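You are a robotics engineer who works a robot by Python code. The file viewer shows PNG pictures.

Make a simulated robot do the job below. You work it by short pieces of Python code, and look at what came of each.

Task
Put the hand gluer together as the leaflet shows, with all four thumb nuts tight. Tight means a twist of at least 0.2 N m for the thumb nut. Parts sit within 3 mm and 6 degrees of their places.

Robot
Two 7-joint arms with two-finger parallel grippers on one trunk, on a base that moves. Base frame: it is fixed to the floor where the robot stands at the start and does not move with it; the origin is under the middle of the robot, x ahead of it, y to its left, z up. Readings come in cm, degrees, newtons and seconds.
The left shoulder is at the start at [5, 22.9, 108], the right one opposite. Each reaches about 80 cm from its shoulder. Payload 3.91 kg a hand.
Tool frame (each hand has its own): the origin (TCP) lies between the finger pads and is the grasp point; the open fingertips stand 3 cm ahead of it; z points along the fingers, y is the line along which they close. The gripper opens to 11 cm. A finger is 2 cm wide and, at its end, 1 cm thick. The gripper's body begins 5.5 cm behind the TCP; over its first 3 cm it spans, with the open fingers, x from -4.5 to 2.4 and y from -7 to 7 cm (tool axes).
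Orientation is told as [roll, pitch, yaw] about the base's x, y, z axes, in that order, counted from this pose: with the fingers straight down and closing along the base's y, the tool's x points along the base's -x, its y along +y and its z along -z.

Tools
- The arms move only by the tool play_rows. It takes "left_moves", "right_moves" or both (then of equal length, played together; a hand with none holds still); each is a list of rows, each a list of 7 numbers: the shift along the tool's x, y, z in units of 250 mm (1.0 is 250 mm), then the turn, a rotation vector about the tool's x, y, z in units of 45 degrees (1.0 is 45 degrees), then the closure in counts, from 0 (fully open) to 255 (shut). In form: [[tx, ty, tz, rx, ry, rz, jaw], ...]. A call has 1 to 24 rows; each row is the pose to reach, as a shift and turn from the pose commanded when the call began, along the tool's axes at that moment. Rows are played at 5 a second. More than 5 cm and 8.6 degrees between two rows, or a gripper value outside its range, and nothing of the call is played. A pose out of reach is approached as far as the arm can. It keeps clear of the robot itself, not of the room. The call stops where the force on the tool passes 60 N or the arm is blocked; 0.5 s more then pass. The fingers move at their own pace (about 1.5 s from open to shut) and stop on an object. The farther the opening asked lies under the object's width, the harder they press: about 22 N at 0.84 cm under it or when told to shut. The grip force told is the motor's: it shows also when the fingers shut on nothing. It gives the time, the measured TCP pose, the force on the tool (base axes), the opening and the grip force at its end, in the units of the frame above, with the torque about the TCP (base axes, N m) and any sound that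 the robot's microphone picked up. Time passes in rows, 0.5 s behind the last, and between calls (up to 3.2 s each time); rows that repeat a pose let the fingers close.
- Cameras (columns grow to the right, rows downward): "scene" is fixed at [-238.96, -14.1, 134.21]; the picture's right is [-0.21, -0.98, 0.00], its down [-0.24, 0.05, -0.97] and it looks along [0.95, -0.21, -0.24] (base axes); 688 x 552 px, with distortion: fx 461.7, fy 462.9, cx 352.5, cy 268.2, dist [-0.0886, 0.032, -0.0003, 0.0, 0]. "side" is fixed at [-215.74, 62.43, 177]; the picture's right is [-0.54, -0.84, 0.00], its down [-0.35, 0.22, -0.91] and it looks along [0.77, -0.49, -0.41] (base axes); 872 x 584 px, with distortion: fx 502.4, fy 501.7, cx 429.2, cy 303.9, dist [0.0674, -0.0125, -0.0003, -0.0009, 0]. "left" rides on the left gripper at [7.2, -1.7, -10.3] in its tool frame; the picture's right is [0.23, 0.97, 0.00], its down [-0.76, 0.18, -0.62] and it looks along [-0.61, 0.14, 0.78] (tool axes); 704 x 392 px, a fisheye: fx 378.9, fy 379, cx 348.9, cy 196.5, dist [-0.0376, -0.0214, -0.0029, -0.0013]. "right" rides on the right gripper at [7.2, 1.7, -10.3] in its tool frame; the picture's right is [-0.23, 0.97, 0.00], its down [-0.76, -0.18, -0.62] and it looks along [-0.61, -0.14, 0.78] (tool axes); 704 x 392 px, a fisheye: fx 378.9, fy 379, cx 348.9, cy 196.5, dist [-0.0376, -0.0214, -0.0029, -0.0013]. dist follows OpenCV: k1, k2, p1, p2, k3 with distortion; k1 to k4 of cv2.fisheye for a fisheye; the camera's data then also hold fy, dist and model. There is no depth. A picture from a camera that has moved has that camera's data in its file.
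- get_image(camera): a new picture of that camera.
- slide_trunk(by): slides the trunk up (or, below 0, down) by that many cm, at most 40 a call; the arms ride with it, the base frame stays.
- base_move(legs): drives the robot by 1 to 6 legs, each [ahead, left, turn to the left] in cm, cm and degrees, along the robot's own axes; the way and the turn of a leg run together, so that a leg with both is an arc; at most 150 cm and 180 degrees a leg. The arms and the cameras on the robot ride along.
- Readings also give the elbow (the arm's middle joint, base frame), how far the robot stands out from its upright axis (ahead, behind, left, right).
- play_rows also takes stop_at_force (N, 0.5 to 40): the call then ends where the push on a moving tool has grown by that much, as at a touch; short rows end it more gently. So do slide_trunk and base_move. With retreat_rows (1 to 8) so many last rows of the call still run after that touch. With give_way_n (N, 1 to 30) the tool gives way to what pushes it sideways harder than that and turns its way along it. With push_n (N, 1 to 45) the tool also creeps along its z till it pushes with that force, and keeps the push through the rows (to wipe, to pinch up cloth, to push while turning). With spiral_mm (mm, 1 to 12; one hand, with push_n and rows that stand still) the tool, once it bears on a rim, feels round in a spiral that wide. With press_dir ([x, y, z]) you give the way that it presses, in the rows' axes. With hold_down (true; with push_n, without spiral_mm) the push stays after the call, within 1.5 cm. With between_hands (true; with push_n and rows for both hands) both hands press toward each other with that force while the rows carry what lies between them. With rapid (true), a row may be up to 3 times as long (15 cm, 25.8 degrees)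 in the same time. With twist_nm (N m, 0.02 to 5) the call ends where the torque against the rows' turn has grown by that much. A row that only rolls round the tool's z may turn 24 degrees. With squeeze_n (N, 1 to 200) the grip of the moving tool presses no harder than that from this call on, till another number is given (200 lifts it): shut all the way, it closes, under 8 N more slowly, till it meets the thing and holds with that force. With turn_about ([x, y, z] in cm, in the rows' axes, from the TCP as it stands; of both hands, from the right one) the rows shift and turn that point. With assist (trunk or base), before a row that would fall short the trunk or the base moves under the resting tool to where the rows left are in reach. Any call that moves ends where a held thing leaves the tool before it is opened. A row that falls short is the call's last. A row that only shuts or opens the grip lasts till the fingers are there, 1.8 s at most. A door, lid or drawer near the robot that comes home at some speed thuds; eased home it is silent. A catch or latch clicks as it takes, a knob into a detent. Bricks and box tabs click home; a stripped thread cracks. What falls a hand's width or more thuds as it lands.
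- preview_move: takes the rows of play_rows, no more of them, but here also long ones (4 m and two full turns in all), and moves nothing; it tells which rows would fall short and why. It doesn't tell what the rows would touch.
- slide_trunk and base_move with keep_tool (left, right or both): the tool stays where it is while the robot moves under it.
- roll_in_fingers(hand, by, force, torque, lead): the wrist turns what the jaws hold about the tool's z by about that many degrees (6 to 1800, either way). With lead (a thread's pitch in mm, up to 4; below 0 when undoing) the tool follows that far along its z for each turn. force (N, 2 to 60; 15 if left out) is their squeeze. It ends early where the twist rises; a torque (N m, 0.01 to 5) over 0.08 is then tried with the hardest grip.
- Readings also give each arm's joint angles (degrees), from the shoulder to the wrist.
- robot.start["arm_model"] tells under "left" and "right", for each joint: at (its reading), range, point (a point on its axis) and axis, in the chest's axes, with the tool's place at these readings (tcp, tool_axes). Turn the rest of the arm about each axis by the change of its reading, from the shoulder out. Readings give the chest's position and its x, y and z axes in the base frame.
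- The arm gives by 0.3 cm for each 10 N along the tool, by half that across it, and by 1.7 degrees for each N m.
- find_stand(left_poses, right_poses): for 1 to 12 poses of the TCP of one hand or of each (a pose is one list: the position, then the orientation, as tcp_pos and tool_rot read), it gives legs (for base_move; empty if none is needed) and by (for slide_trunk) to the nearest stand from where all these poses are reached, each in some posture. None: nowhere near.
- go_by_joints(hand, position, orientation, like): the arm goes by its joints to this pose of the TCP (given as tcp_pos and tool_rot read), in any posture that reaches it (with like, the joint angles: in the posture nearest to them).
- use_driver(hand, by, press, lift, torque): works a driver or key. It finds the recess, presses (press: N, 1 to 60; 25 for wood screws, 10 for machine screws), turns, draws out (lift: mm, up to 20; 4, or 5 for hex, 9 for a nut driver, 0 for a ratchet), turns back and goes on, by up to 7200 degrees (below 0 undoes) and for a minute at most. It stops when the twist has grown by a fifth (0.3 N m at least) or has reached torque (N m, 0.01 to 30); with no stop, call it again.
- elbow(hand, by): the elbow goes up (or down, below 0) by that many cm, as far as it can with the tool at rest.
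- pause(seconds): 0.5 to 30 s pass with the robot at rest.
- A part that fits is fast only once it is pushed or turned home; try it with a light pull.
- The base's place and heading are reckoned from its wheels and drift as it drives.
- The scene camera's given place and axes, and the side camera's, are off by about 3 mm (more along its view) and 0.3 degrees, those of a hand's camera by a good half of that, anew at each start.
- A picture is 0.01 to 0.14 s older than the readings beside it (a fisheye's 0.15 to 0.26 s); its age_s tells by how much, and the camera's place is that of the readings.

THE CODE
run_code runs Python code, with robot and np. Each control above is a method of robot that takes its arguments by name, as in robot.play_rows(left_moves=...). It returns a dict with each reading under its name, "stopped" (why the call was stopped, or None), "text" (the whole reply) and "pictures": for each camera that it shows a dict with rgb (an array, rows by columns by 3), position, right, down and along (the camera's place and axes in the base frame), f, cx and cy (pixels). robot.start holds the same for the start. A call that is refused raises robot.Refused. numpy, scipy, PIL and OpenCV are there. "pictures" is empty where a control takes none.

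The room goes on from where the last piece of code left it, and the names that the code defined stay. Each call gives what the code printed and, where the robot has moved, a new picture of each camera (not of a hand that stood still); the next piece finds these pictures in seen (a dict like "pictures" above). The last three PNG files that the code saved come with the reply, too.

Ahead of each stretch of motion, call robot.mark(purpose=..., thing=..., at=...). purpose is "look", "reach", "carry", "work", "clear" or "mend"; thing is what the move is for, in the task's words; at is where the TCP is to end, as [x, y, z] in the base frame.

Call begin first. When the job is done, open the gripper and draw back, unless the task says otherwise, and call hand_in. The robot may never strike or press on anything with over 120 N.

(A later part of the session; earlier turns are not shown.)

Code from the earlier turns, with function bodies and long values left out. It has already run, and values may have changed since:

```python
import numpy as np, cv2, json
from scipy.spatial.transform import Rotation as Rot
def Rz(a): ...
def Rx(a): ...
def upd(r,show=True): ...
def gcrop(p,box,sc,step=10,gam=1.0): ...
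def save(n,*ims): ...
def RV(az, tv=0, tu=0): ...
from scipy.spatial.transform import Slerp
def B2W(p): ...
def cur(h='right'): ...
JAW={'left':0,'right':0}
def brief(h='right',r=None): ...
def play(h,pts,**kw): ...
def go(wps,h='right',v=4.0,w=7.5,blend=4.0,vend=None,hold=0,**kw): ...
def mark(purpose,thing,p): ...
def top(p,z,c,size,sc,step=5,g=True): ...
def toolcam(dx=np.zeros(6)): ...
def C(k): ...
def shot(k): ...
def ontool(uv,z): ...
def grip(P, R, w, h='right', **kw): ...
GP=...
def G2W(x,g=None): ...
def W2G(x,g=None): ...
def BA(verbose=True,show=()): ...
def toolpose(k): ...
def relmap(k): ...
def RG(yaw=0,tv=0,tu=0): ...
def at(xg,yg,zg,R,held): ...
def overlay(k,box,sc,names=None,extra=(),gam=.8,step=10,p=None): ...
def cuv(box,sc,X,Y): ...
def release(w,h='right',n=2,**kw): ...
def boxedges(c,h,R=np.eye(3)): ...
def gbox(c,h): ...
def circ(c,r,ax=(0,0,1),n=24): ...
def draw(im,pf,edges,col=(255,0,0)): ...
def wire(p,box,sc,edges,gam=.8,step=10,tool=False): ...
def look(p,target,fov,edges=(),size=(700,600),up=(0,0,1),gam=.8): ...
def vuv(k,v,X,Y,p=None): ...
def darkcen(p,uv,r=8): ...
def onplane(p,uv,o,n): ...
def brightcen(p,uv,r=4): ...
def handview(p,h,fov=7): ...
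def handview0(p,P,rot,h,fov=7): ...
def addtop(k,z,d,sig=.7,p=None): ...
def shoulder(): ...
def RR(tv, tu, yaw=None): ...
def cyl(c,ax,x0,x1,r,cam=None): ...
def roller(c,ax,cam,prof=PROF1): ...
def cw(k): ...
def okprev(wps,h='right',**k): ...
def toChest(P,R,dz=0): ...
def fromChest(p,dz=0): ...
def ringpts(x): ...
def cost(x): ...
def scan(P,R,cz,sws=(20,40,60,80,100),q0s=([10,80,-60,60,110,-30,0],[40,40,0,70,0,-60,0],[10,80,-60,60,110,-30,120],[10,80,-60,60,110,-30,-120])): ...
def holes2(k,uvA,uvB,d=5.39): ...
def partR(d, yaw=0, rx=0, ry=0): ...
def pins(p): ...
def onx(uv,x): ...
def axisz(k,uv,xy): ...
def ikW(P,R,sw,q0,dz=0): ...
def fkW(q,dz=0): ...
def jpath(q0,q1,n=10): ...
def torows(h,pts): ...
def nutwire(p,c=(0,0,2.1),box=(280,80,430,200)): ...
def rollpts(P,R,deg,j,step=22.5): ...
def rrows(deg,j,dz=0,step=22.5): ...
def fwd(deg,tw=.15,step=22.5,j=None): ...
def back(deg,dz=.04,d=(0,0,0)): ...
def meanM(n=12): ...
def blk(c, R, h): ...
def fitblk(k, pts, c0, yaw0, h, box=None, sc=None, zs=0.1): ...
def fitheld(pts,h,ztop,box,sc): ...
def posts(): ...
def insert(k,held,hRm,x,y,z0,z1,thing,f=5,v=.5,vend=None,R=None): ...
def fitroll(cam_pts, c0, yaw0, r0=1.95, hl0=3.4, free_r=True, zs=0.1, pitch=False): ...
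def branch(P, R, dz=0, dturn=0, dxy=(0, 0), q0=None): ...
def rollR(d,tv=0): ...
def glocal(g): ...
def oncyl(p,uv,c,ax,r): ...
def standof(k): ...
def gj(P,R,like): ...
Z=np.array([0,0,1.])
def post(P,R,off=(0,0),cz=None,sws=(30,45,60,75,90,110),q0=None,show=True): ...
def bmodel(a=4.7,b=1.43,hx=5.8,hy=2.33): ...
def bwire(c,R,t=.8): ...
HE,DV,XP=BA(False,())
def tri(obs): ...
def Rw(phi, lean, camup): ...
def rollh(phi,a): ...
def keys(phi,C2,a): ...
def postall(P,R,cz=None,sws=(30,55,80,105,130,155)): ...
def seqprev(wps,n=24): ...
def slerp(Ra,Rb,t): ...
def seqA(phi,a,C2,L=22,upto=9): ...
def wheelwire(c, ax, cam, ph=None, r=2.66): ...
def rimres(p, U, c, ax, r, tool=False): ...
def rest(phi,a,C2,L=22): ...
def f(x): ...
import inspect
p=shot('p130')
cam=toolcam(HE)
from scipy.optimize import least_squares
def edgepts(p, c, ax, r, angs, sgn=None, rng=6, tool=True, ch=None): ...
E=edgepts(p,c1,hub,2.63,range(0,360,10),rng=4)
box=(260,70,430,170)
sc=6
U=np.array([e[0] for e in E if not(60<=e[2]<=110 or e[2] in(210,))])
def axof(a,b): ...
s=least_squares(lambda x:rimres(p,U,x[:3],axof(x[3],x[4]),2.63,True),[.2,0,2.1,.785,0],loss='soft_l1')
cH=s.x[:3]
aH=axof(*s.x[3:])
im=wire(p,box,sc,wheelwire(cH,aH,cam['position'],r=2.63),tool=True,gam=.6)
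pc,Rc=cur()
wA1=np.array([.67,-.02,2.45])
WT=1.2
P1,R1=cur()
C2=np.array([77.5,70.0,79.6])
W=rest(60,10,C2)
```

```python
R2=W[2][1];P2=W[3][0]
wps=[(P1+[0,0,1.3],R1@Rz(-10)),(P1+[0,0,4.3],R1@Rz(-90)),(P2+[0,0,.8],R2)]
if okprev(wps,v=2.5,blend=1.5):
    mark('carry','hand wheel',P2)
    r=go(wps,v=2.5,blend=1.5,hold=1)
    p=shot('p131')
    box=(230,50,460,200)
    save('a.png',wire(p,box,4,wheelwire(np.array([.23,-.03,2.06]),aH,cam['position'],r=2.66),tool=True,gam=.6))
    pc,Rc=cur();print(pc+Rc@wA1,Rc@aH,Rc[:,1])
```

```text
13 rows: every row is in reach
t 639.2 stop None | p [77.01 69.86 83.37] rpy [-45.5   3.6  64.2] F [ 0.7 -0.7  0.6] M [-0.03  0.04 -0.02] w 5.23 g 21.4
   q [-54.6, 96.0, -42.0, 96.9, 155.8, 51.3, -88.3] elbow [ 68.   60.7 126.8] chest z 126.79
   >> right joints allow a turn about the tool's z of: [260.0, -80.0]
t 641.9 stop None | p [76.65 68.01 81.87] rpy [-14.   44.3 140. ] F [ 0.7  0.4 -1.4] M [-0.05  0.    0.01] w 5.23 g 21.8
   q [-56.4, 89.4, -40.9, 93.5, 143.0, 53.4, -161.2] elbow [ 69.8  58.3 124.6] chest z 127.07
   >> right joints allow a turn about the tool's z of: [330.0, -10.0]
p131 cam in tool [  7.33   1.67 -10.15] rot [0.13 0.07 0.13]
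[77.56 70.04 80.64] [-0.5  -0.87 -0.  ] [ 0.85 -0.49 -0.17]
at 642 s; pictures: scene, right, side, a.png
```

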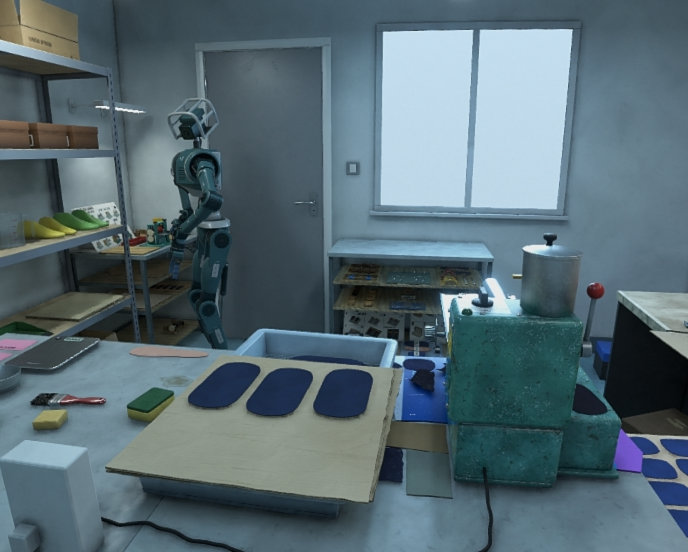

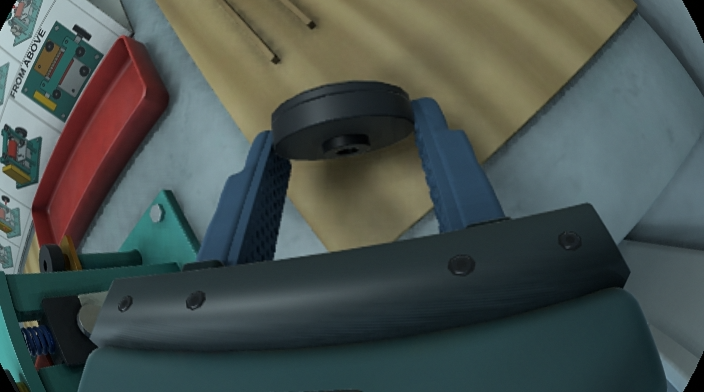

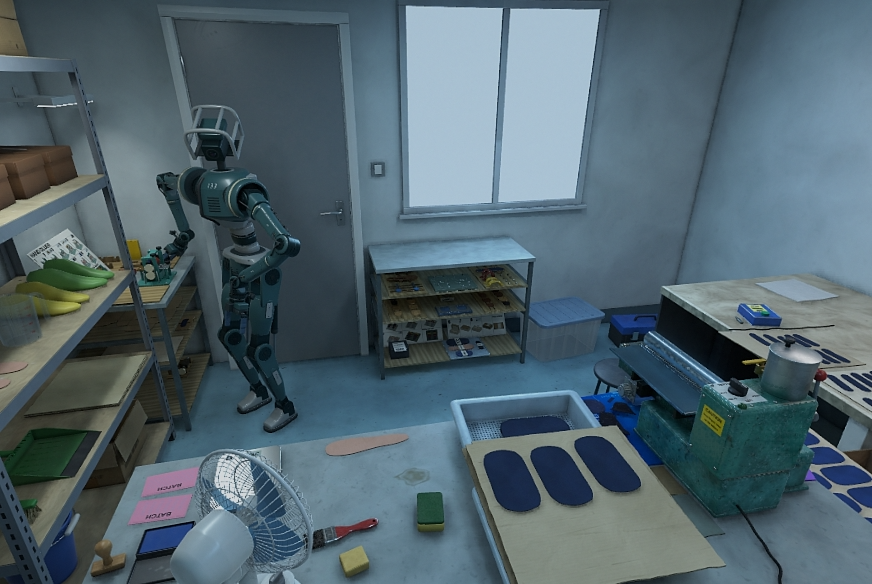

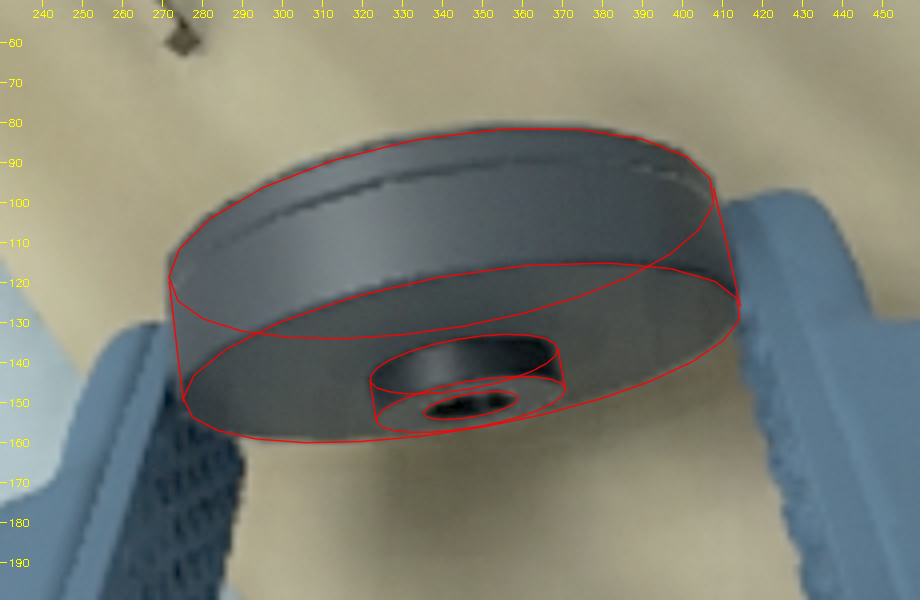

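```python
pc,Rc=cur()
mark('carry','hand wheel',pc+[0,0,-1.0])
pts=[(pc+[0,0,-d],R2,JAW['right']) for d in(.3,.55,.7,.8,.9,1.0,1.1,1.2,1.3,1.4)]
r=play('right',pts,stop_at_force=2.5)
print(r['text'][:400])
p=shot('p132')
save('a.png',wire(p,box,4,wheelwire(np.array([.23,-.03,2.06]),aH,cam['position'],r=2.66),tool=True,gam=.6))
pc,Rc=cur();print(pc+Rc@wA1,Rc@aH,Rc[:,1])
```

```text
t 644.6 stop stopped in row 10 (right hand): the force on the tool changed by as much as was asked; the commanded pose now lies on the row's line, as far along as the tool got | p [76.49 68.02 80.53] rpy [-13.4  44.  140.9] F [-1.5 -0.1  0.4] M [0.02 0.02 0.  ] w 5.23 g 21.8
   q [-54.8, 86.3, -39.9, 91.1, 142.0, 51.0, -163.9] elbow [ 70.5  57.3 123.9] chest z 127.06
   >> right joints allow a turn about the tool's z of: [330.0, -10.0]
   >> stopped in row 10 (right hand): the force on the tool changed by as much as was asked; the commanded pose now lies on the row's line, as far along as the tool got
time: 644.6
left_tcp_pos: [0.04, 26.91, 76.69]
left_tool_rot: [0.2, -15.1, 106.4]
left_force: [0.1, -0.1, -0.6]
left_moment: [-0.03, 0.0, 0.02]
left_width: 10.97
left_grip_force: 0.1
left_joint angles: [9.3, 65.3, -71.3, 115.7, 14.3, -51.8, 72.9]
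left_elbow: [-15.59, 4.51, 112.71]
right_tcp_pos: [95.14, 37.76, 80.53]
right_tool_rot: [-13.4, 44.0, -149.1]
right_force: [-1.5, 0.4, 0.4]
right_moment:
p132 cam in tool [  7.51   1.71 -10.41] rot [0.24 0.06 0.11]
[77.38 70.05 79.28] [-0.49 -0.87  0.01] [ 0.86 -0.49 -0.17]
at 645 s; pictures: scene, right, side, a.png
```

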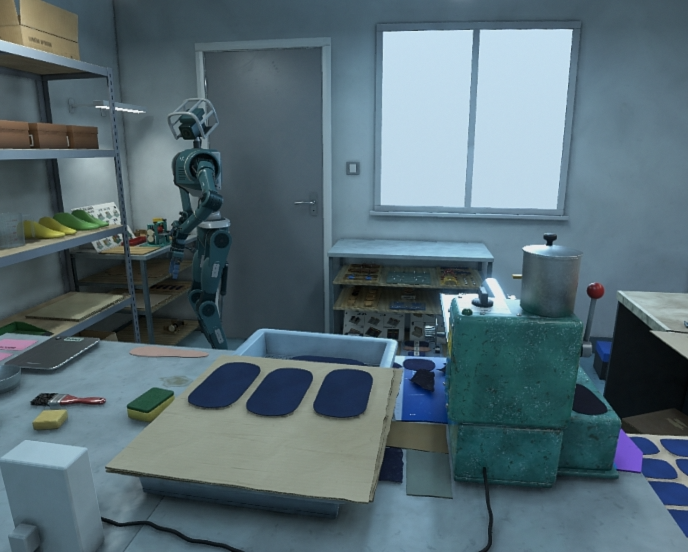

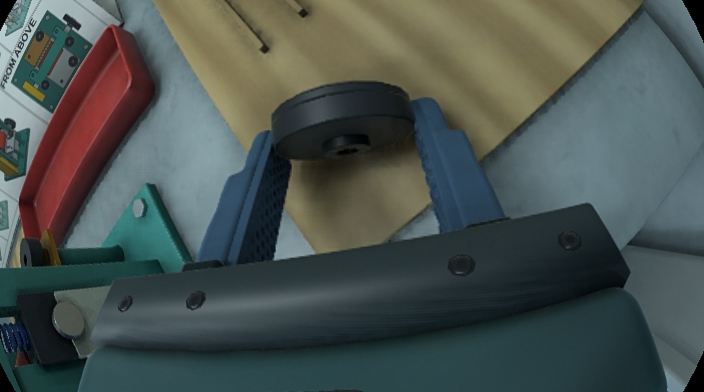

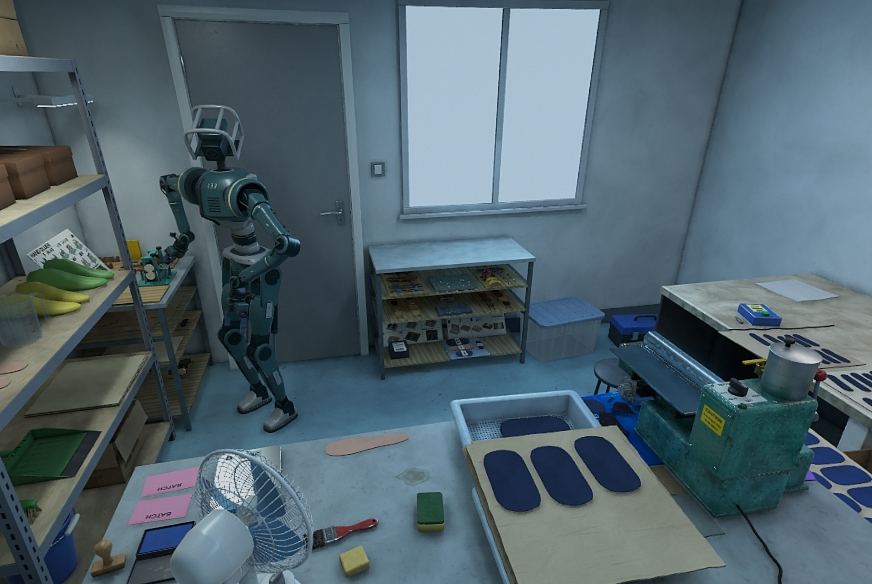

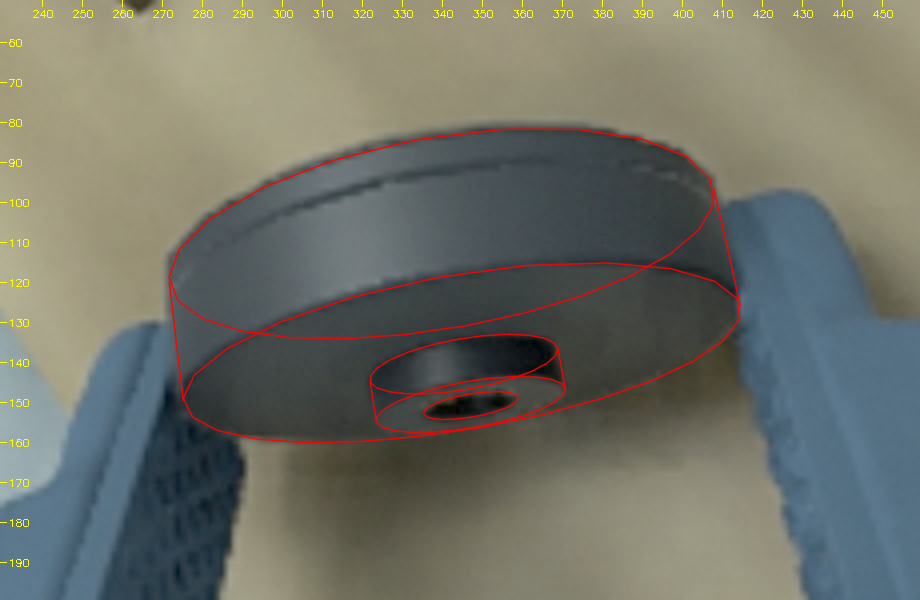

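```python
pc,Rc=cur();CW=pc+Rc@wA1;Rs=Rc.copy()
R3=rollh(60,10)@Rw(60,-22,True);wA2=np.array([.1,0,2.1])
mark('reach','hand wheel',CW-R3@wA2)
r=release(6.2,n=2)
p=shot('p133')
save('a.png',wire(p,box,4,wheelwire(np.array([.23,-.03,2.06]),aH,cam['position'],r=2.66),tool=True,gam=.6))
```

```text
t 645.3 stop None | p [76.49 68.02 80.53] rpy [-13.4  44.  140.9] F [0.1 0.1 0.1] M [-0.01 -0.05  0.  ] w 6.22 g 0.1
   q [-54.8, 86.3, -39.9, 91.1, 142.0, 51.1, -163.9] elbow [ 70.5  57.3 123.9] chest z 127.06
   >> right_mean force: [-0.2, 0.0, 0.1]
   >> right joints allow a turn about the tool's z of: [330.0, -10.0]
p133 cam in tool [  7.51   1.71 -10.41] rot [0.24 0.06 0.11]
at 645 s; pictures: scene, right, side, a.png
```

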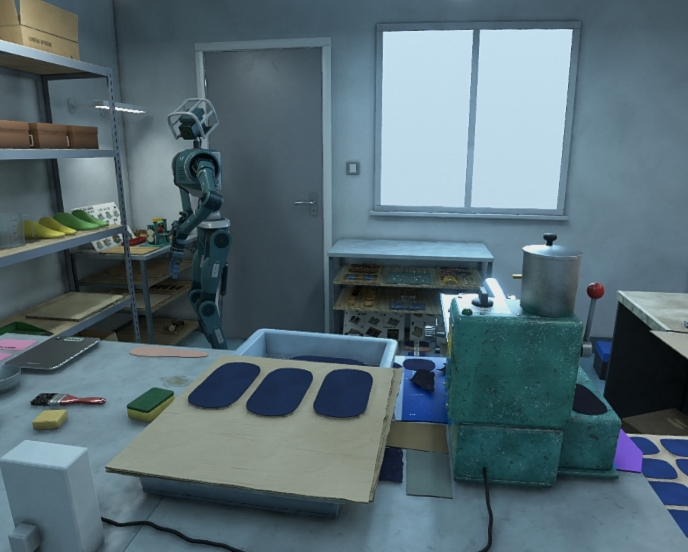

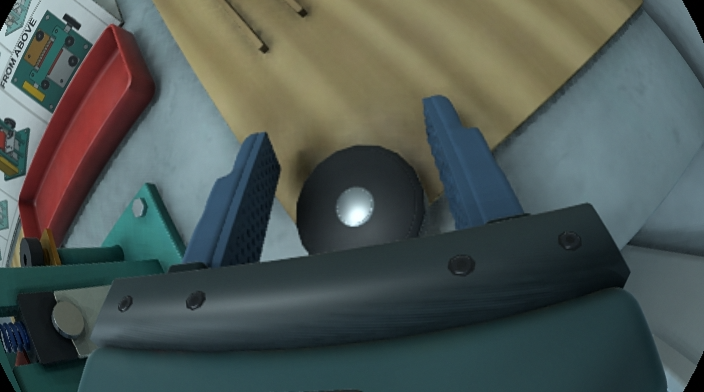

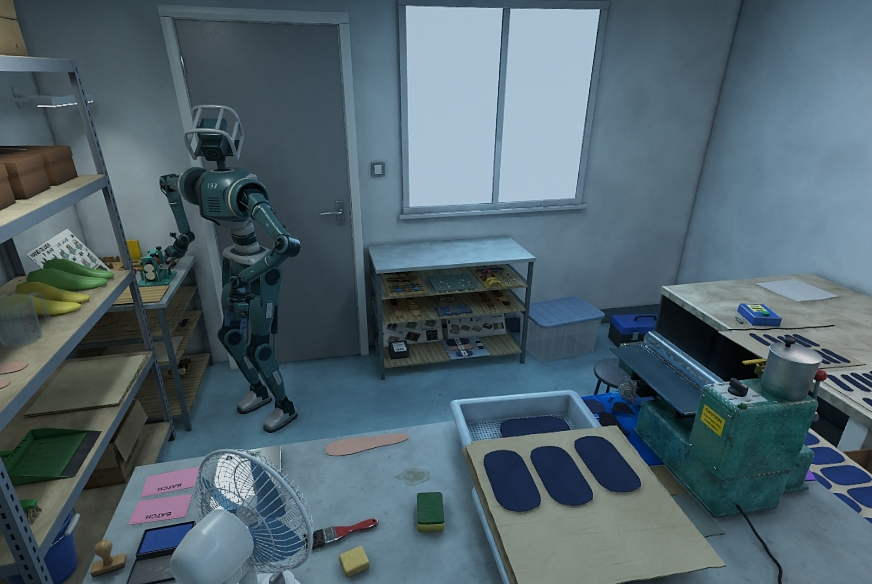

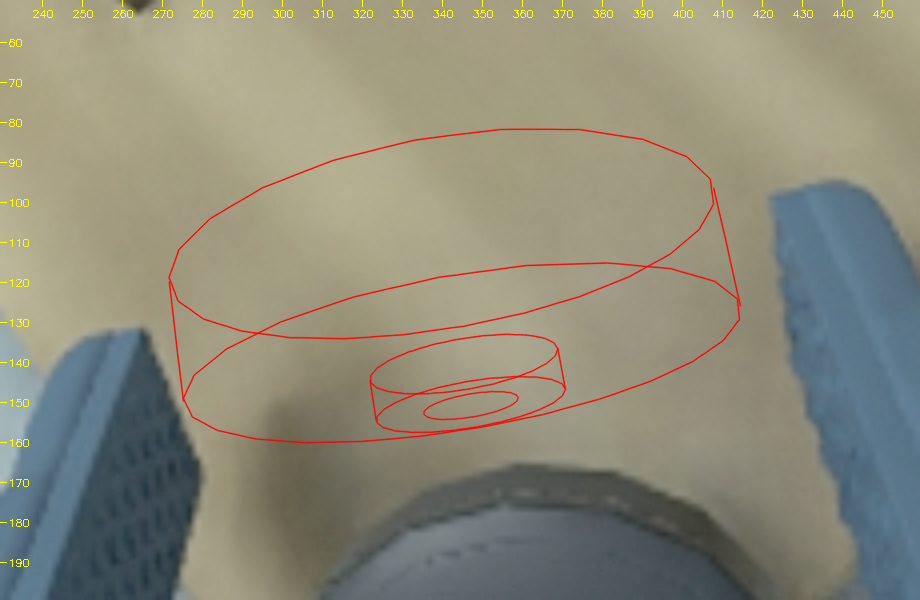

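```python
p=shot('p134')
box=(270,120,460,280)
save('a.png',gcrop(C('p133'),box,4,10,.6),gcrop(p,box,4,10,.6))
save('b.png',top(p,78.4,(76,68),(16,16),36,2),top(p,76.9,(76,68),(16,16),36,2))
print(np.abs(C('p133')['rgb'].astype(float)-p['rgb'])[140:260,290:430].mean(),B2W(p['position']))
```

```text
p134 cam in tool [  7.51   1.71 -10.41] rot [0.24 0.06 0.11]
25.82184523809524 [78.89 64.46 92.7 ]
at 645 s; pictures: a.png, b.png
```

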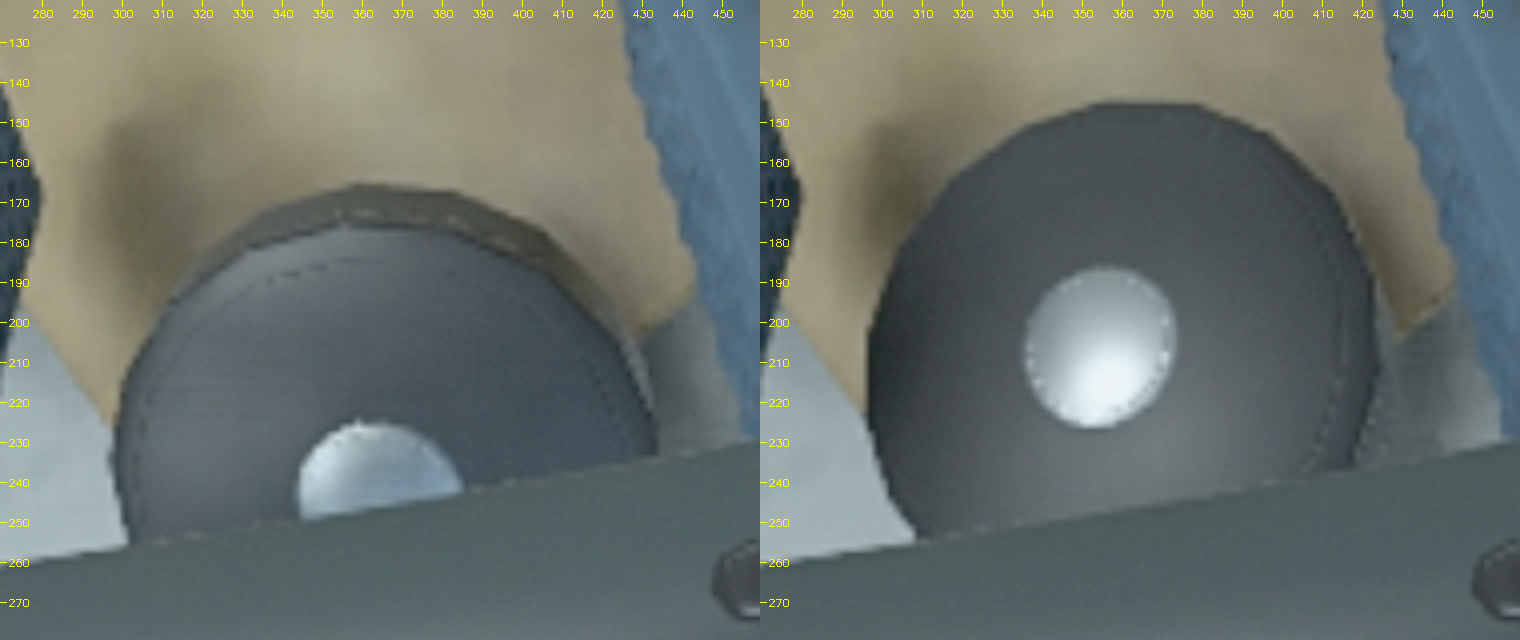

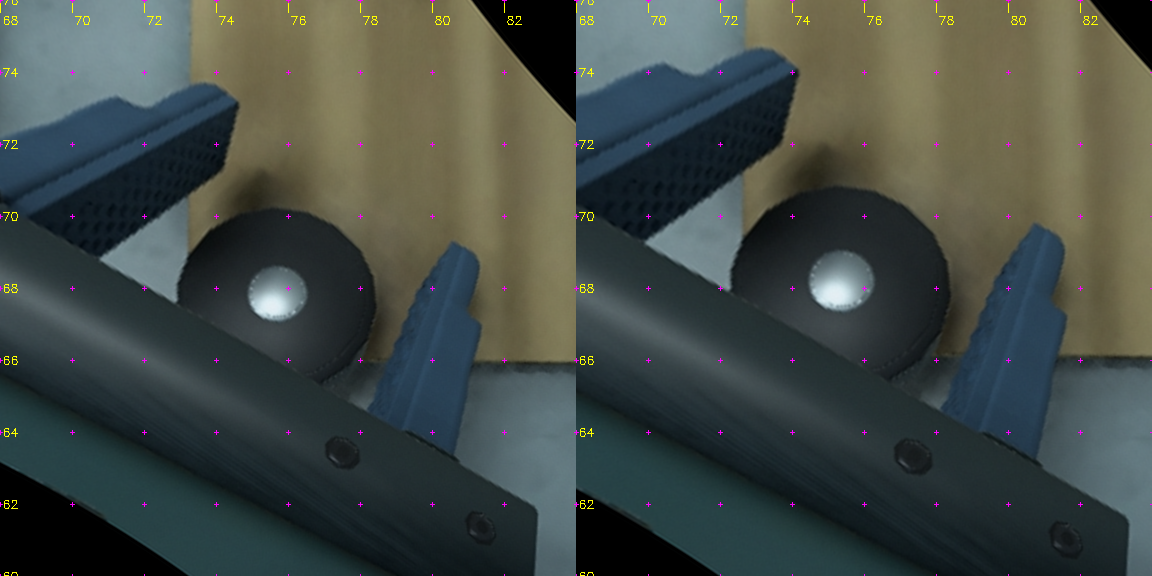

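```python
p=shot('p135')
print(np.abs(C('p134')['rgb'].astype(float)-p['rgb'])[140:260,290:430].mean())
save('a.png',gcrop(p,box,6,10,.5))
```

```text
p135 cam in tool [  7.51   1.71 -10.41] rot [0.24 0.06 0.11]
2.8388492063492063
at 645 s; pictures: a.png
```

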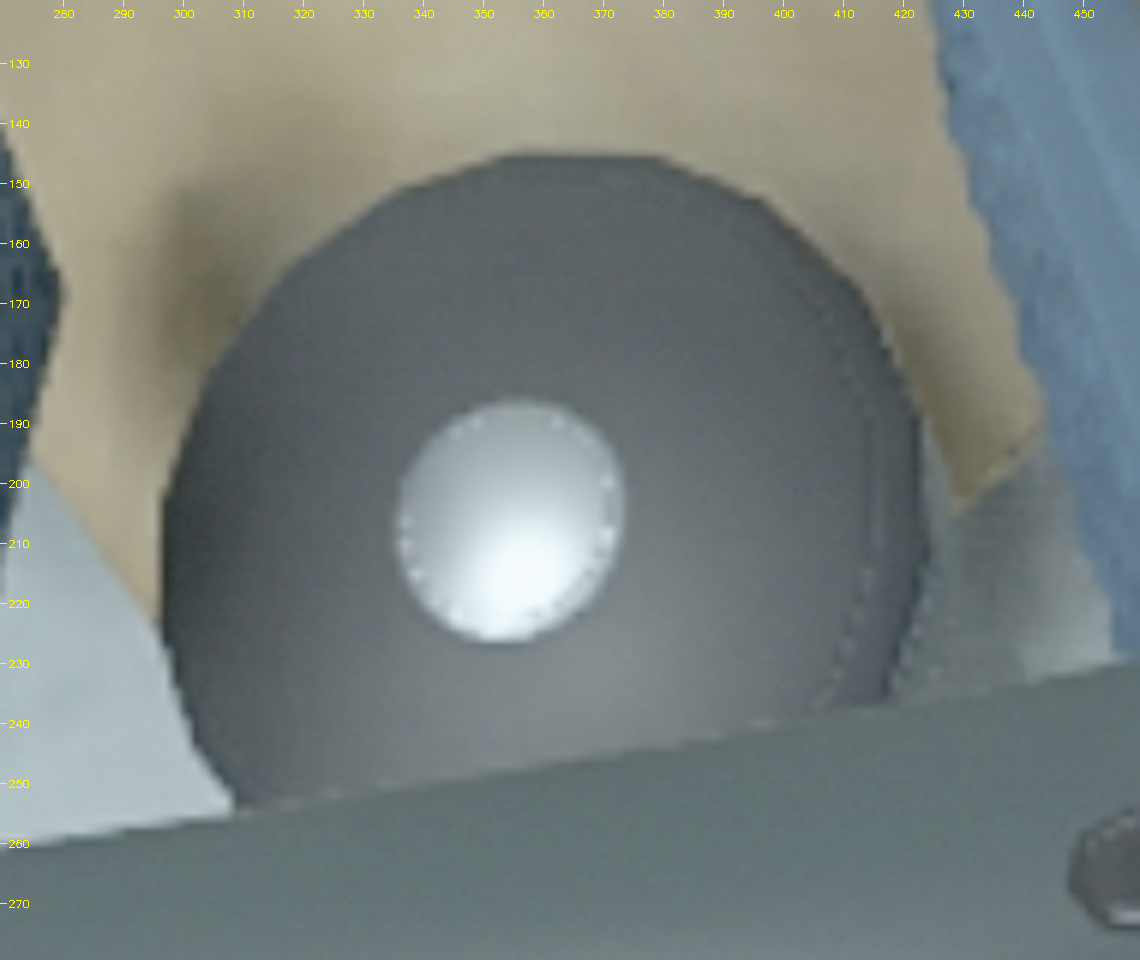

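```python
pc,Rc=cur();up_t=Rc.T@Z
c0=Rc.T@(np.array([75.7,67.5,78.4])-pc)
E=edgepts(p,c0,up_t,2.66,range(0,360,10),rng=7)
im=gcrop(p,box,5,10,.5)
for uv,d,a in E:
    X,Y=((uv-box[:2]+.5)*5).astype(int);cv2.circle(im,(X,Y),2,(255,0,0),-1);cv2.putText(im,str(a),(X+3,Y-3),0,.35,(255,255,0),1)
save('a.png',im)
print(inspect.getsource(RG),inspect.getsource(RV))
print([(j['range']) for j in robot.start['arm_model']['right']['joints']] if 'joints' in robot.start['arm_model']['right'] else robot.start['arm_model']['right'].keys())
```

```text
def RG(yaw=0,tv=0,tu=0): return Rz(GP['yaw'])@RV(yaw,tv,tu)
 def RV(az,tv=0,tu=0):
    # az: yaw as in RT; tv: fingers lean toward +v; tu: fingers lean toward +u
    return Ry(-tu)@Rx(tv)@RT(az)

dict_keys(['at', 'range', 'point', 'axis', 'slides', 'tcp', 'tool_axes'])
at 645 s; pictures: a.png
```

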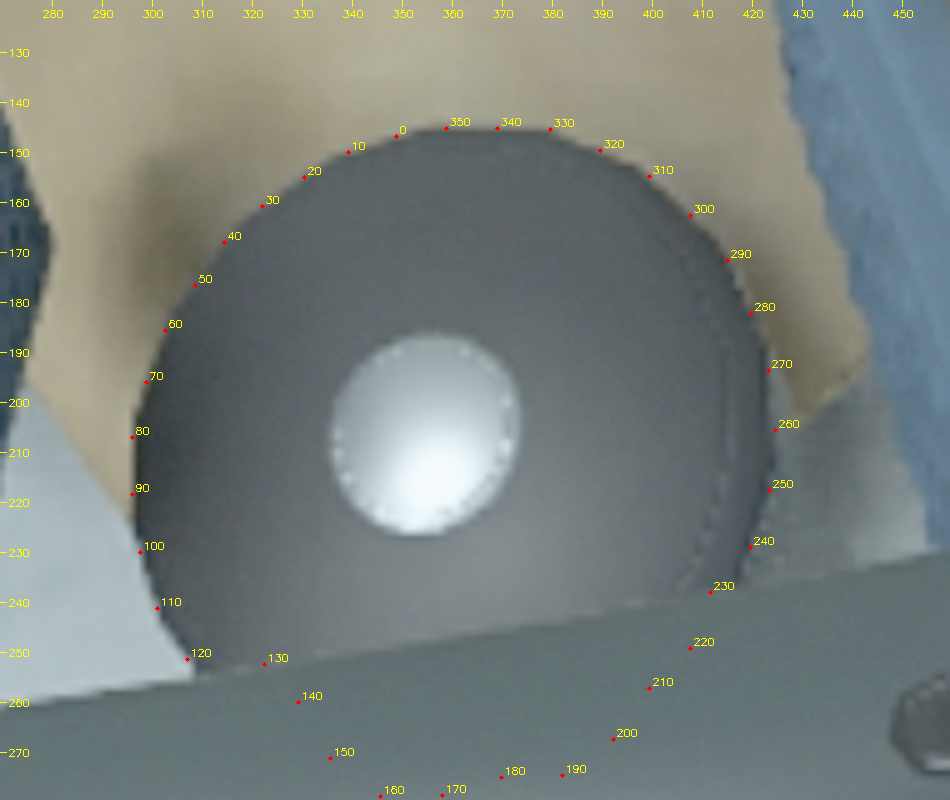

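```python
U=np.array([e[0] for e in E if not(125<=e[2]<=245)])
s=least_squares(lambda x:rimres(p,U,x,up_t,2.64,True),c0,loss='soft_l1');print(s.x,pc+Rc@s.x,np.sqrt(np.mean(s.fun**2)))
cT=s.x;CT=pc+Rc@cT
# radius against bearing
E2=edgepts(p,cT,up_t,2.64,np.arange(-110,120,2.),rng=3);tc=toolcam(HE)
rr=[]
for uv,d,a in E2:
    X=ontool(uv,0);dv=X-tc['position'];t=((cT-tc['position'])@up_t)/(dv@up_t);Y=Rc@(tc['position']+t*dv-cT);rr.append((np.degrees(np.arctan2(Y[1],Y[0])),np.hypot(Y[0],Y[1])))
rr=np.array(rr)
for n in(16,18,20,24):
    z=np.mean((rr[:,1]-rr[:,1].mean())*np.exp(1j*n*np.radians(rr[:,0])));print(n,round(2*abs(z),4),'vertex at',round(np.degrees(np.angle(z))/n%(360/n),1))
print(robot.start['arm_model']['right']['range'])
```

```text
[-2.15 -0.08  0.58] [75.59 67.25 78.65] 1.2915508178713884
code286:9: RuntimeWarning: invalid value encountered in divide
  A=np.radians([a-1,a,a+1]);X=c+r*(np.outer(np.cos(A),e1)+np.outer(np.sin(A),e2));uv=pf(X);t=uv[2]-uv[0];t/=np.linalg.norm(t);n=np.array([t[1],-t[0]])
16 nan vertex at nan
18 nan vertex at nan
20 nan vertex at nan
24 nan vertex at nan
[[-66.0, 170.0], [-23.0, 147.0], [-147.0, 147.0], [2.0, 144.0], [-164.0, 164.0], [-115.0, 115.0], [-172.0, 172.0]]
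at 645 s; pictures: none, as the robot has not moved
```

```python
print(len(E2),E2[:2],rr[:3],np.isnan(rr).any(1).sum())
rr=rr[~np.isnan(rr).any(1)]
for n in(16,18,20,24):
    z=np.mean((rr[:,1]-rr[:,1].mean())*np.exp(1j*n*np.radians(rr[:,0])));print(n,round(2*abs(z),4),'vertex at',round(np.degrees(np.angle(z))/n%(360/n),1))
print(np.round(rr[::4],2).tolist())
capc=Rc.T@(np.array([75.65,67.75,78.8])-pc)
Ec=edgepts(p,capc,up_t,.8,range(0,360,15),rng=6);Uc=np.array([e[0] for e in Ec if np.isfinite(e[0]).all()])
im=wire(p,box,5,cyl(cT,up_t,-1.2,0,2.64,tc['position']),tool=True,gam=.5)
for uv in Uc:
    X,Y=((uv-box[:2]+.5)*5).astype(int);cv2.circle(im,(X,Y),2,(0,0,255),-1)
save('a.png',im)
```

```text
115 [(array([nan, nan]), np.float64(0.0), np.float64(-110.0)), (array([nan, nan]), np.float64(0.0), np.float64(-108.0))] [[nan nan]
 [nan nan]
 [nan nan]] 115
code297:4: RuntimeWarning: Mean of empty slice.
  z=np.mean((rr[:,1]-rr[:,1].mean())*np.exp(1j*n*np.radians(rr[:,0])));print(n,round(2*abs(z),4),'vertex at',round(np.degrees(np.angle(z))/n%(360/n),1))
numpy/_core/_methods.py:144: RuntimeWarning: invalid value encountered in scalar divide
  ret = ret.dtype.type(ret / rcount)
numpy/_core/fromnumeric.py:3860: RuntimeWarning: Mean of empty slice.
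  return _methods._mean(a, axis=axis, dtype=dtype,
16 nan vertex at nan
18 nan vertex at nan
20 nan vertex at nan
24 nan vertex at nan
[]
at 645 s; pictures: a.png
```

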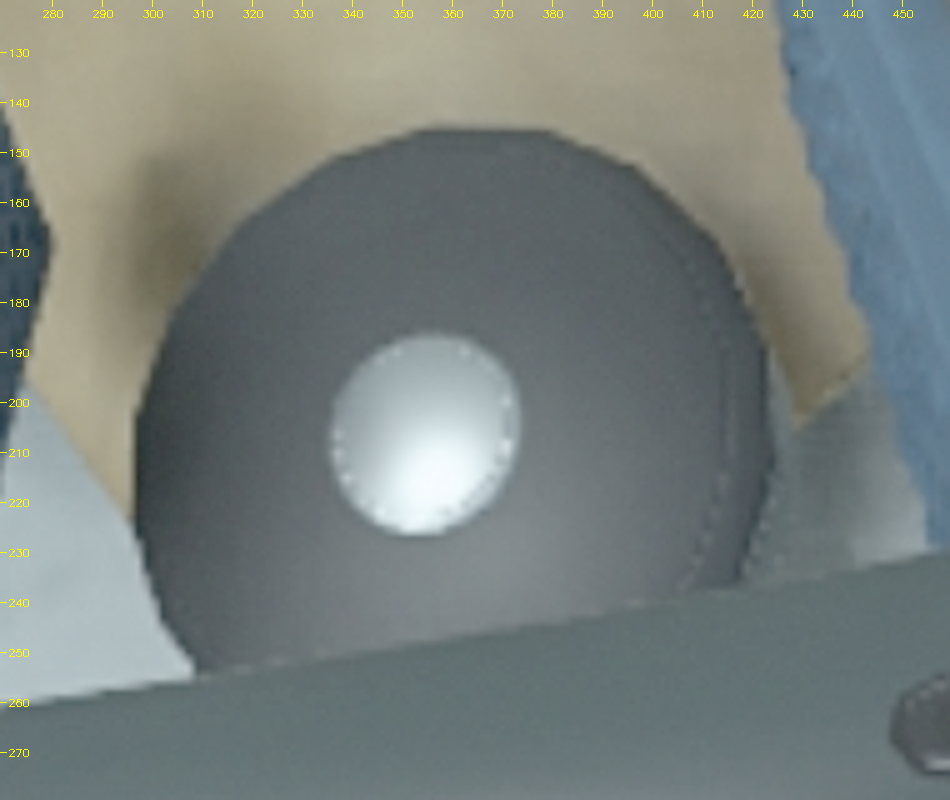

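```python
WCT=CT.copy();CT=np.array([7.2,1.7,-10.3]);tc=toolcam(HE);print(tc['position'],cam['position'])
E2=edgepts(p,cT,up_t,2.64,np.arange(-110,120,2.),rng=4)
rr=[]
for uv,d,a in E2:
    dv=ontool(uv,0)-tc['position'];t=((cT-tc['position'])@up_t)/(dv@up_t);Y=Rc@(tc['position']+t*dv-cT);rr.append((np.degrees(np.arctan2(Y[1],Y[0])),np.hypot(Y[0],Y[1])))
rr=np.array(rr)
for n in(16,18,20,24):
    z=np.mean((rr[:,1]-rr[:,1].mean())*np.exp(1j*n*np.radians(rr[:,0])));print(n,round(2*abs(z),4),'vertex at',round(np.degrees(np.angle(z))/n%(360/n),1))
capc=Rc.T@(np.array([75.65,67.75,78.8])-pc)
Ec=edgepts(p,capc,up_t,.8,range(0,360,15),rng=8);Uc=np.array([e[0] for e in Ec])
im=wire(p,box,5,cyl(cT,up_t,-1.2,0,2.64,tc['position']),tool=True,gam=.5)
for uv in Uc:
    X,Y=((uv-box[:2]+.5)*5).astype(int);cv2.circle(im,(X,Y),2,(0,0,255),-1)
save('a.png',im)
```

```text
[  7.24   1.76 -10.21] [  7.26   1.69 -10.35]
16 0.0046 vertex at 7.7
18 0.0104 vertex at 6.6
20 0.0126 vertex at 0.6
24 0.003 vertex at 6.8
at 645 s; pictures: a.png
```

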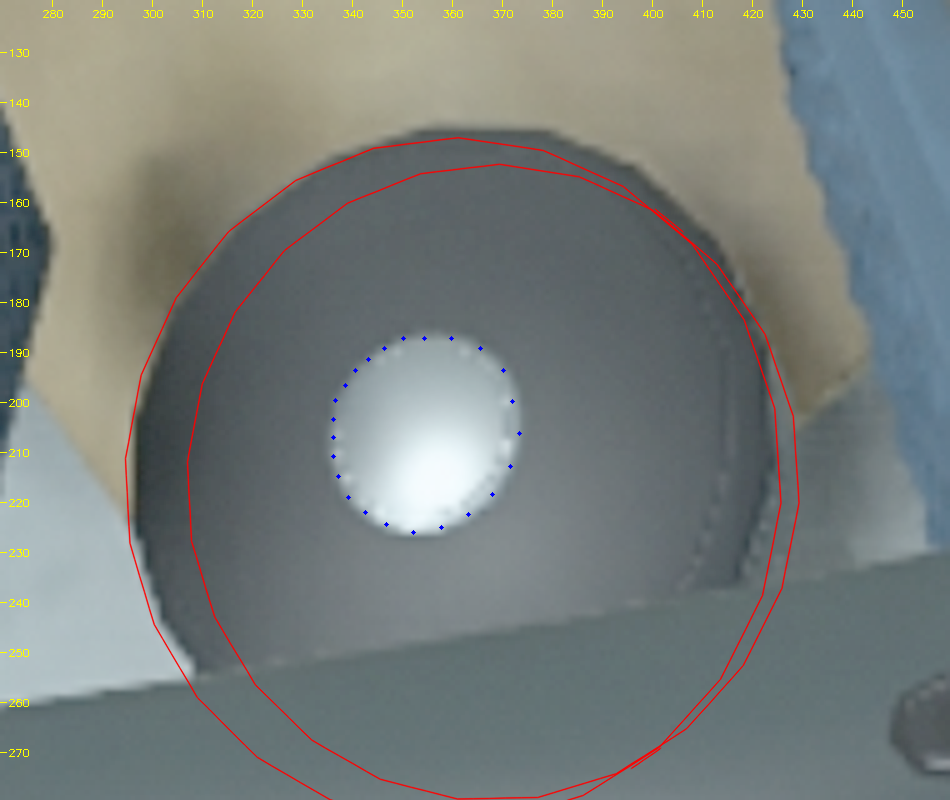

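```python
CT=cam['position']-HE[:3];print(CT);tc=toolcam(HE)
r=upd(robot.pause(seconds=1.0),False);brief('right',r)
p=shot('p136')
save('a.png',wire(p,box,5,cyl(cT,up_t,-1.2,0,2.64,tc['position']),tool=True,gam=.5))
```

```text
[  7.22   1.63 -10.44]
t 646.5 stop None | p [76.49 68.02 80.53] rpy [-13.4  44.  140.9] F [ 0.2 -0.5  1.5] M [0.   0.   0.01] w 6.22 g 0.1
   q [-54.8, 86.3, -39.9, 91.1, 142.0, 51.1, -163.9] elbow [ 70.5  57.3 123.9] chest z 127.07
   >> right_mean force: [0.28, -0.05, -0.09]
p136 cam in tool [  7.51   1.71 -10.41] rot [0.24 0.06 0.11]
at 646 s; pictures: scene, side, a.png
```

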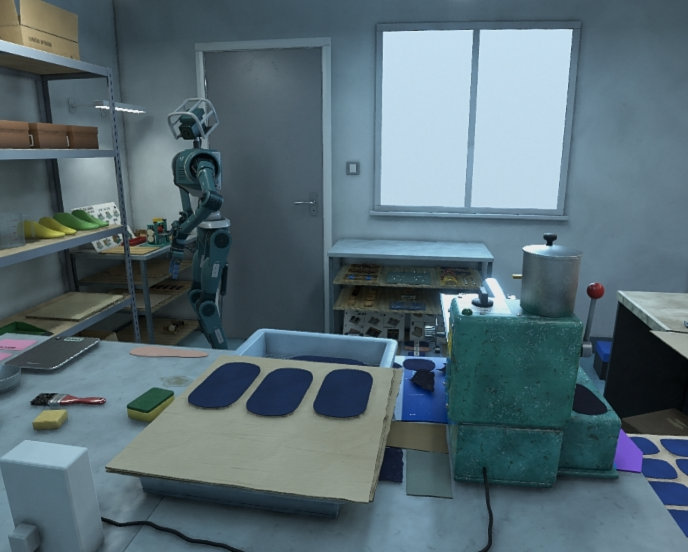

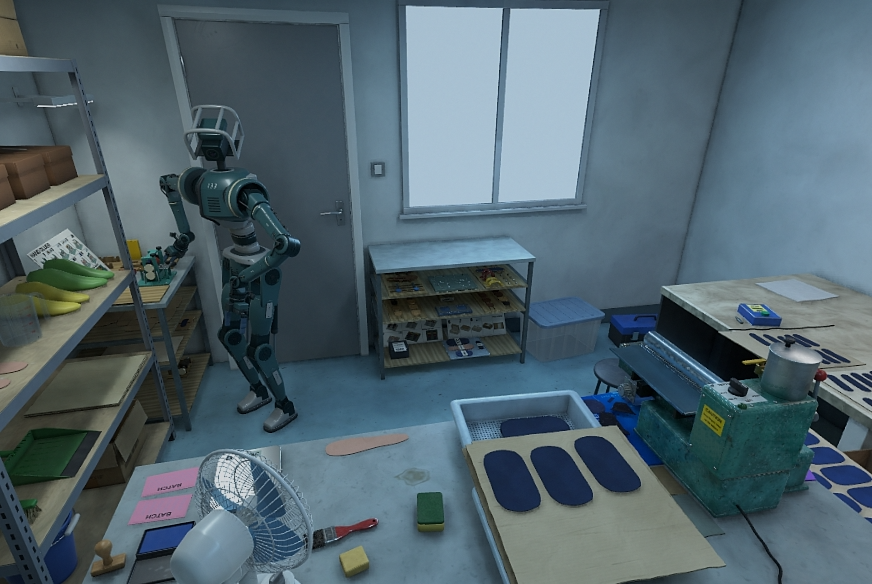

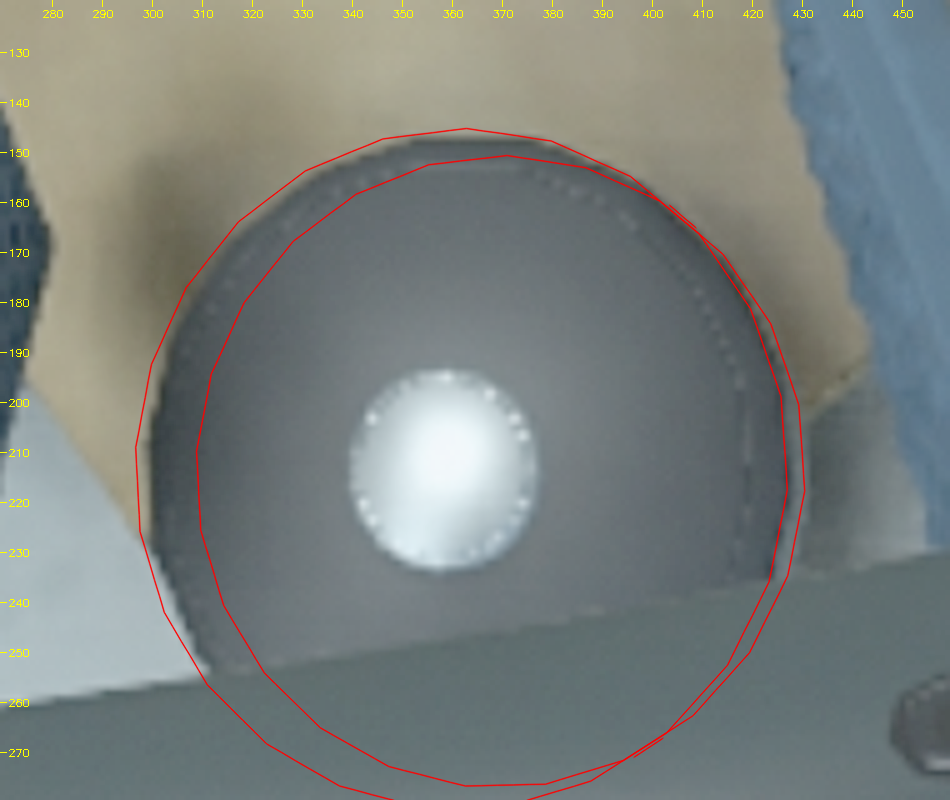

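```python
p=shot('p137');print(np.abs(C('p136')['rgb'].astype(float)-p['rgb'])[140:260,290:430].mean())
E=edgepts(p,cT,up_t,2.62,np.arange(-110,120,2.),rng=5);U=np.array([e[0] for e in E])
s=least_squares(lambda x:rimres(p,U,x,up_t,2.64,True),cT,loss='soft_l1');print(s.x,pc+Rc@s.x,np.sqrt(np.mean(s.fun**2)))
s2=least_squares(lambda x:rimres(p,U,x[:3],Rc.T@np.array([x[3],x[4],1])/np.linalg.norm([x[3],x[4],1]),2.64,True),[*cT,0,0],loss='soft_l1');print(pc+Rc@s2.x[:3],np.degrees(s2.x[3:]),np.sqrt(np.mean(s2.fun**2)))
cT=s.x;WCT=pc+Rc@cT
rr=[]
for uv,d,a in E:
    dv=ontool(uv,0)-tc['position'];t=((cT-tc['position'])@up_t)/(dv@up_t);Y=Rc@(tc['position']+t*dv-cT);rr.append((np.degrees(np.arctan2(Y[1],Y[0])),np.hypot(Y[0],Y[1])))
rr=np.array(rr)
for n in(16,18,20,24):
    z=np.mean((rr[:,1]-rr[:,1].mean())*np.exp(1j*n*np.radians(rr[:,0])));print(n,round(2*abs(z),4),'vertex at',round(np.degrees(np.angle(z))/n%(360/n),1))
Ec=edgepts(p,cT+up_t*.4,up_t,.8,range(0,360,15),rng=6);Uc=np.array([e[0] for e in Ec])
for h_ in(.2,.4,.6):
    s3=least_squares(lambda x:rimres(p,Uc,Rc.T@(np.array([x[0],x[1],WCT[2]+h_])-pc),up_t,x[2],True),[75.6,67.3,.8],loss='soft_l1');print(h_,s3.x,np.sqrt(np.mean(s3.fun**2)))
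save('a.png',wire(p,box,5,cyl(cT,up_t,-.9,0,2.64,tc['position']),tool=True,gam=.5))
```

```text
p137 cam in tool [  7.51   1.71 -10.41] rot [0.24 0.06 0.11]
1.143888888888889
[-2.29 -0.03  0.7 ] [75.59 67.23 78.46] 0.36033032934828063
[75.59 67.23 78.44] [ 0.21 -0.2 ] 0.3601625728906052
16 0.0045 vertex at 19.4
18 0.015 vertex at 15.6
20 0.0032 vertex at 10.7
24 0.0018 vertex at 6.5
0.2 [75.56 67.25  0.74] 0.8473534200330919
0.4 [75.61 67.2   0.73] 0.8473534209763568
0.6 [75.65 67.16  0.72] 0.8473534238150338
at 646 s; pictures: a.png
```

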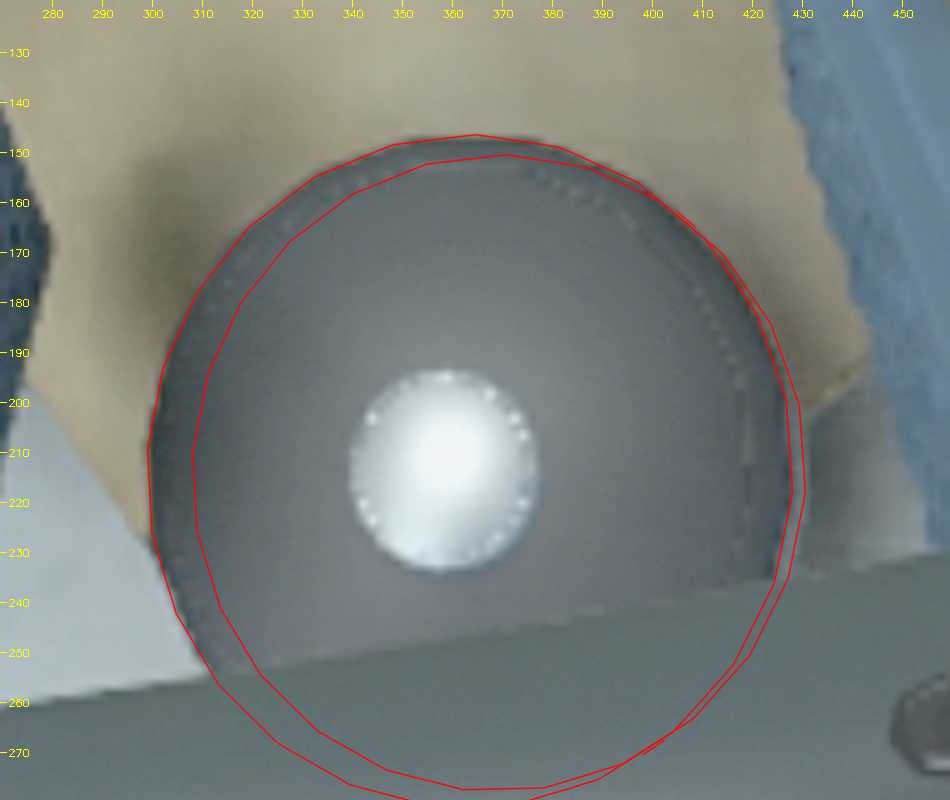

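```python
WM=np.array([75.59,67.23,77.85])
def Rfin(L,tv): return Rz(GP['yaw'])@Rx(tv)@RV(90,0,-L)
def wplan(phi,al,tv,wA=np.array([-.15,0,2.1])):
    Rp=Rw(phi,al,True);Rf=Rfin(90-al,tv);Pp=WM-Rp@wA
    Rm=Slerp([0,1],Rot.from_matrix([Rp,Rf]))(.5).as_matrix()
    return [(Pp,Rp),(Pp+[0,0,2],Rp),(np.array([74.5,69,84])-Rm@wA,Rm),(G2W([13,0,7.5])-Rf@wA,Rf),(G2W([11.5,0,4.4])-Rf@wA,Rf),(G2W([9.3,0,4.4])-Rf@wA,Rf)]
for al in(45,52,58):
  for tv in(0,15,30):
    w_=wplan(55.6,al,tv);print(al,tv,'hub',np.round(w_[-1][1]@(w_[0][1].T@-Z),2),end=' ');seqprev(w_)
```

```text
45 0 hub [-1.    0.02  0.  ] 18 right hand would fall short: row 1, 2 (row 1: joint 7 at its end (1 is at the shoulder); short by 1.2 cm and 5.0 degrees; another posture of the arm reaches the last pose; with assist the robot looks for a place from which the rows are in reach)
45 15 hub [-1.    0.02  0.  ] 18 right hand would fall short: row 1, 2 (row 1: joint 7 at its end (1 is at the shoulder); short by 1.1 cm and 5.0 degrees; another posture of the arm reaches the last pose; with assist the robot looks for a place from which the rows are in reach)
45 30 hub [-1.    0.02  0.  ] 17 right hand would fall short: row 1, 2 (row 1: joint 7 at its end (1 is at the shoulder); short by 1.2 cm and 5.0 degrees; another posture of the arm reaches the last pose; with assist the robot looks for a place from which the rows are in reach)
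52 0 hub [-1.    0.02  0.  ] 19 right hand would fall short: row 2, 3, 4, 5 (row 2: joint 3, 5, 7 at its end (1 is at the shoulder); short by 0.4 cm and 1.0 degrees; another posture of the arm reaches the last pose; with assist the robot looks for a place from which the rows are in reach)
52 15 hub [-1.    0.02  0.  ] 18 right hand would fall short: row 3 (row 3: joint 3, 7 at its end (1 is at the shoulder); short by 0.7 cm and 5.0 degrees; another posture of the arm reaches the last pose; with assist the robot looks for a place from which the rows are in reach)
52 30 hub [-1.    0.02 -0.  ] 18 every row is in reach
58 0 hub [-1.    0.02  0.  ] 19 right hand would fall short: row 4, 5, 6, 7, 16, 17, 18 (row 4: joint 3, 5, 7 at its end (1 is at the shoulder); short by 0.5 cm and 4.0 degrees; another posture of the arm reaches the last pose; with assist the robot looks for a place from which the rows are in reach)
58 15 hub [-1.    0.02  0.  ] 19 every row is in reach
58 30 hub [-1.    0.02 -0.  ] 18 every row is in reach
at 646 s; pictures: scene, side
```

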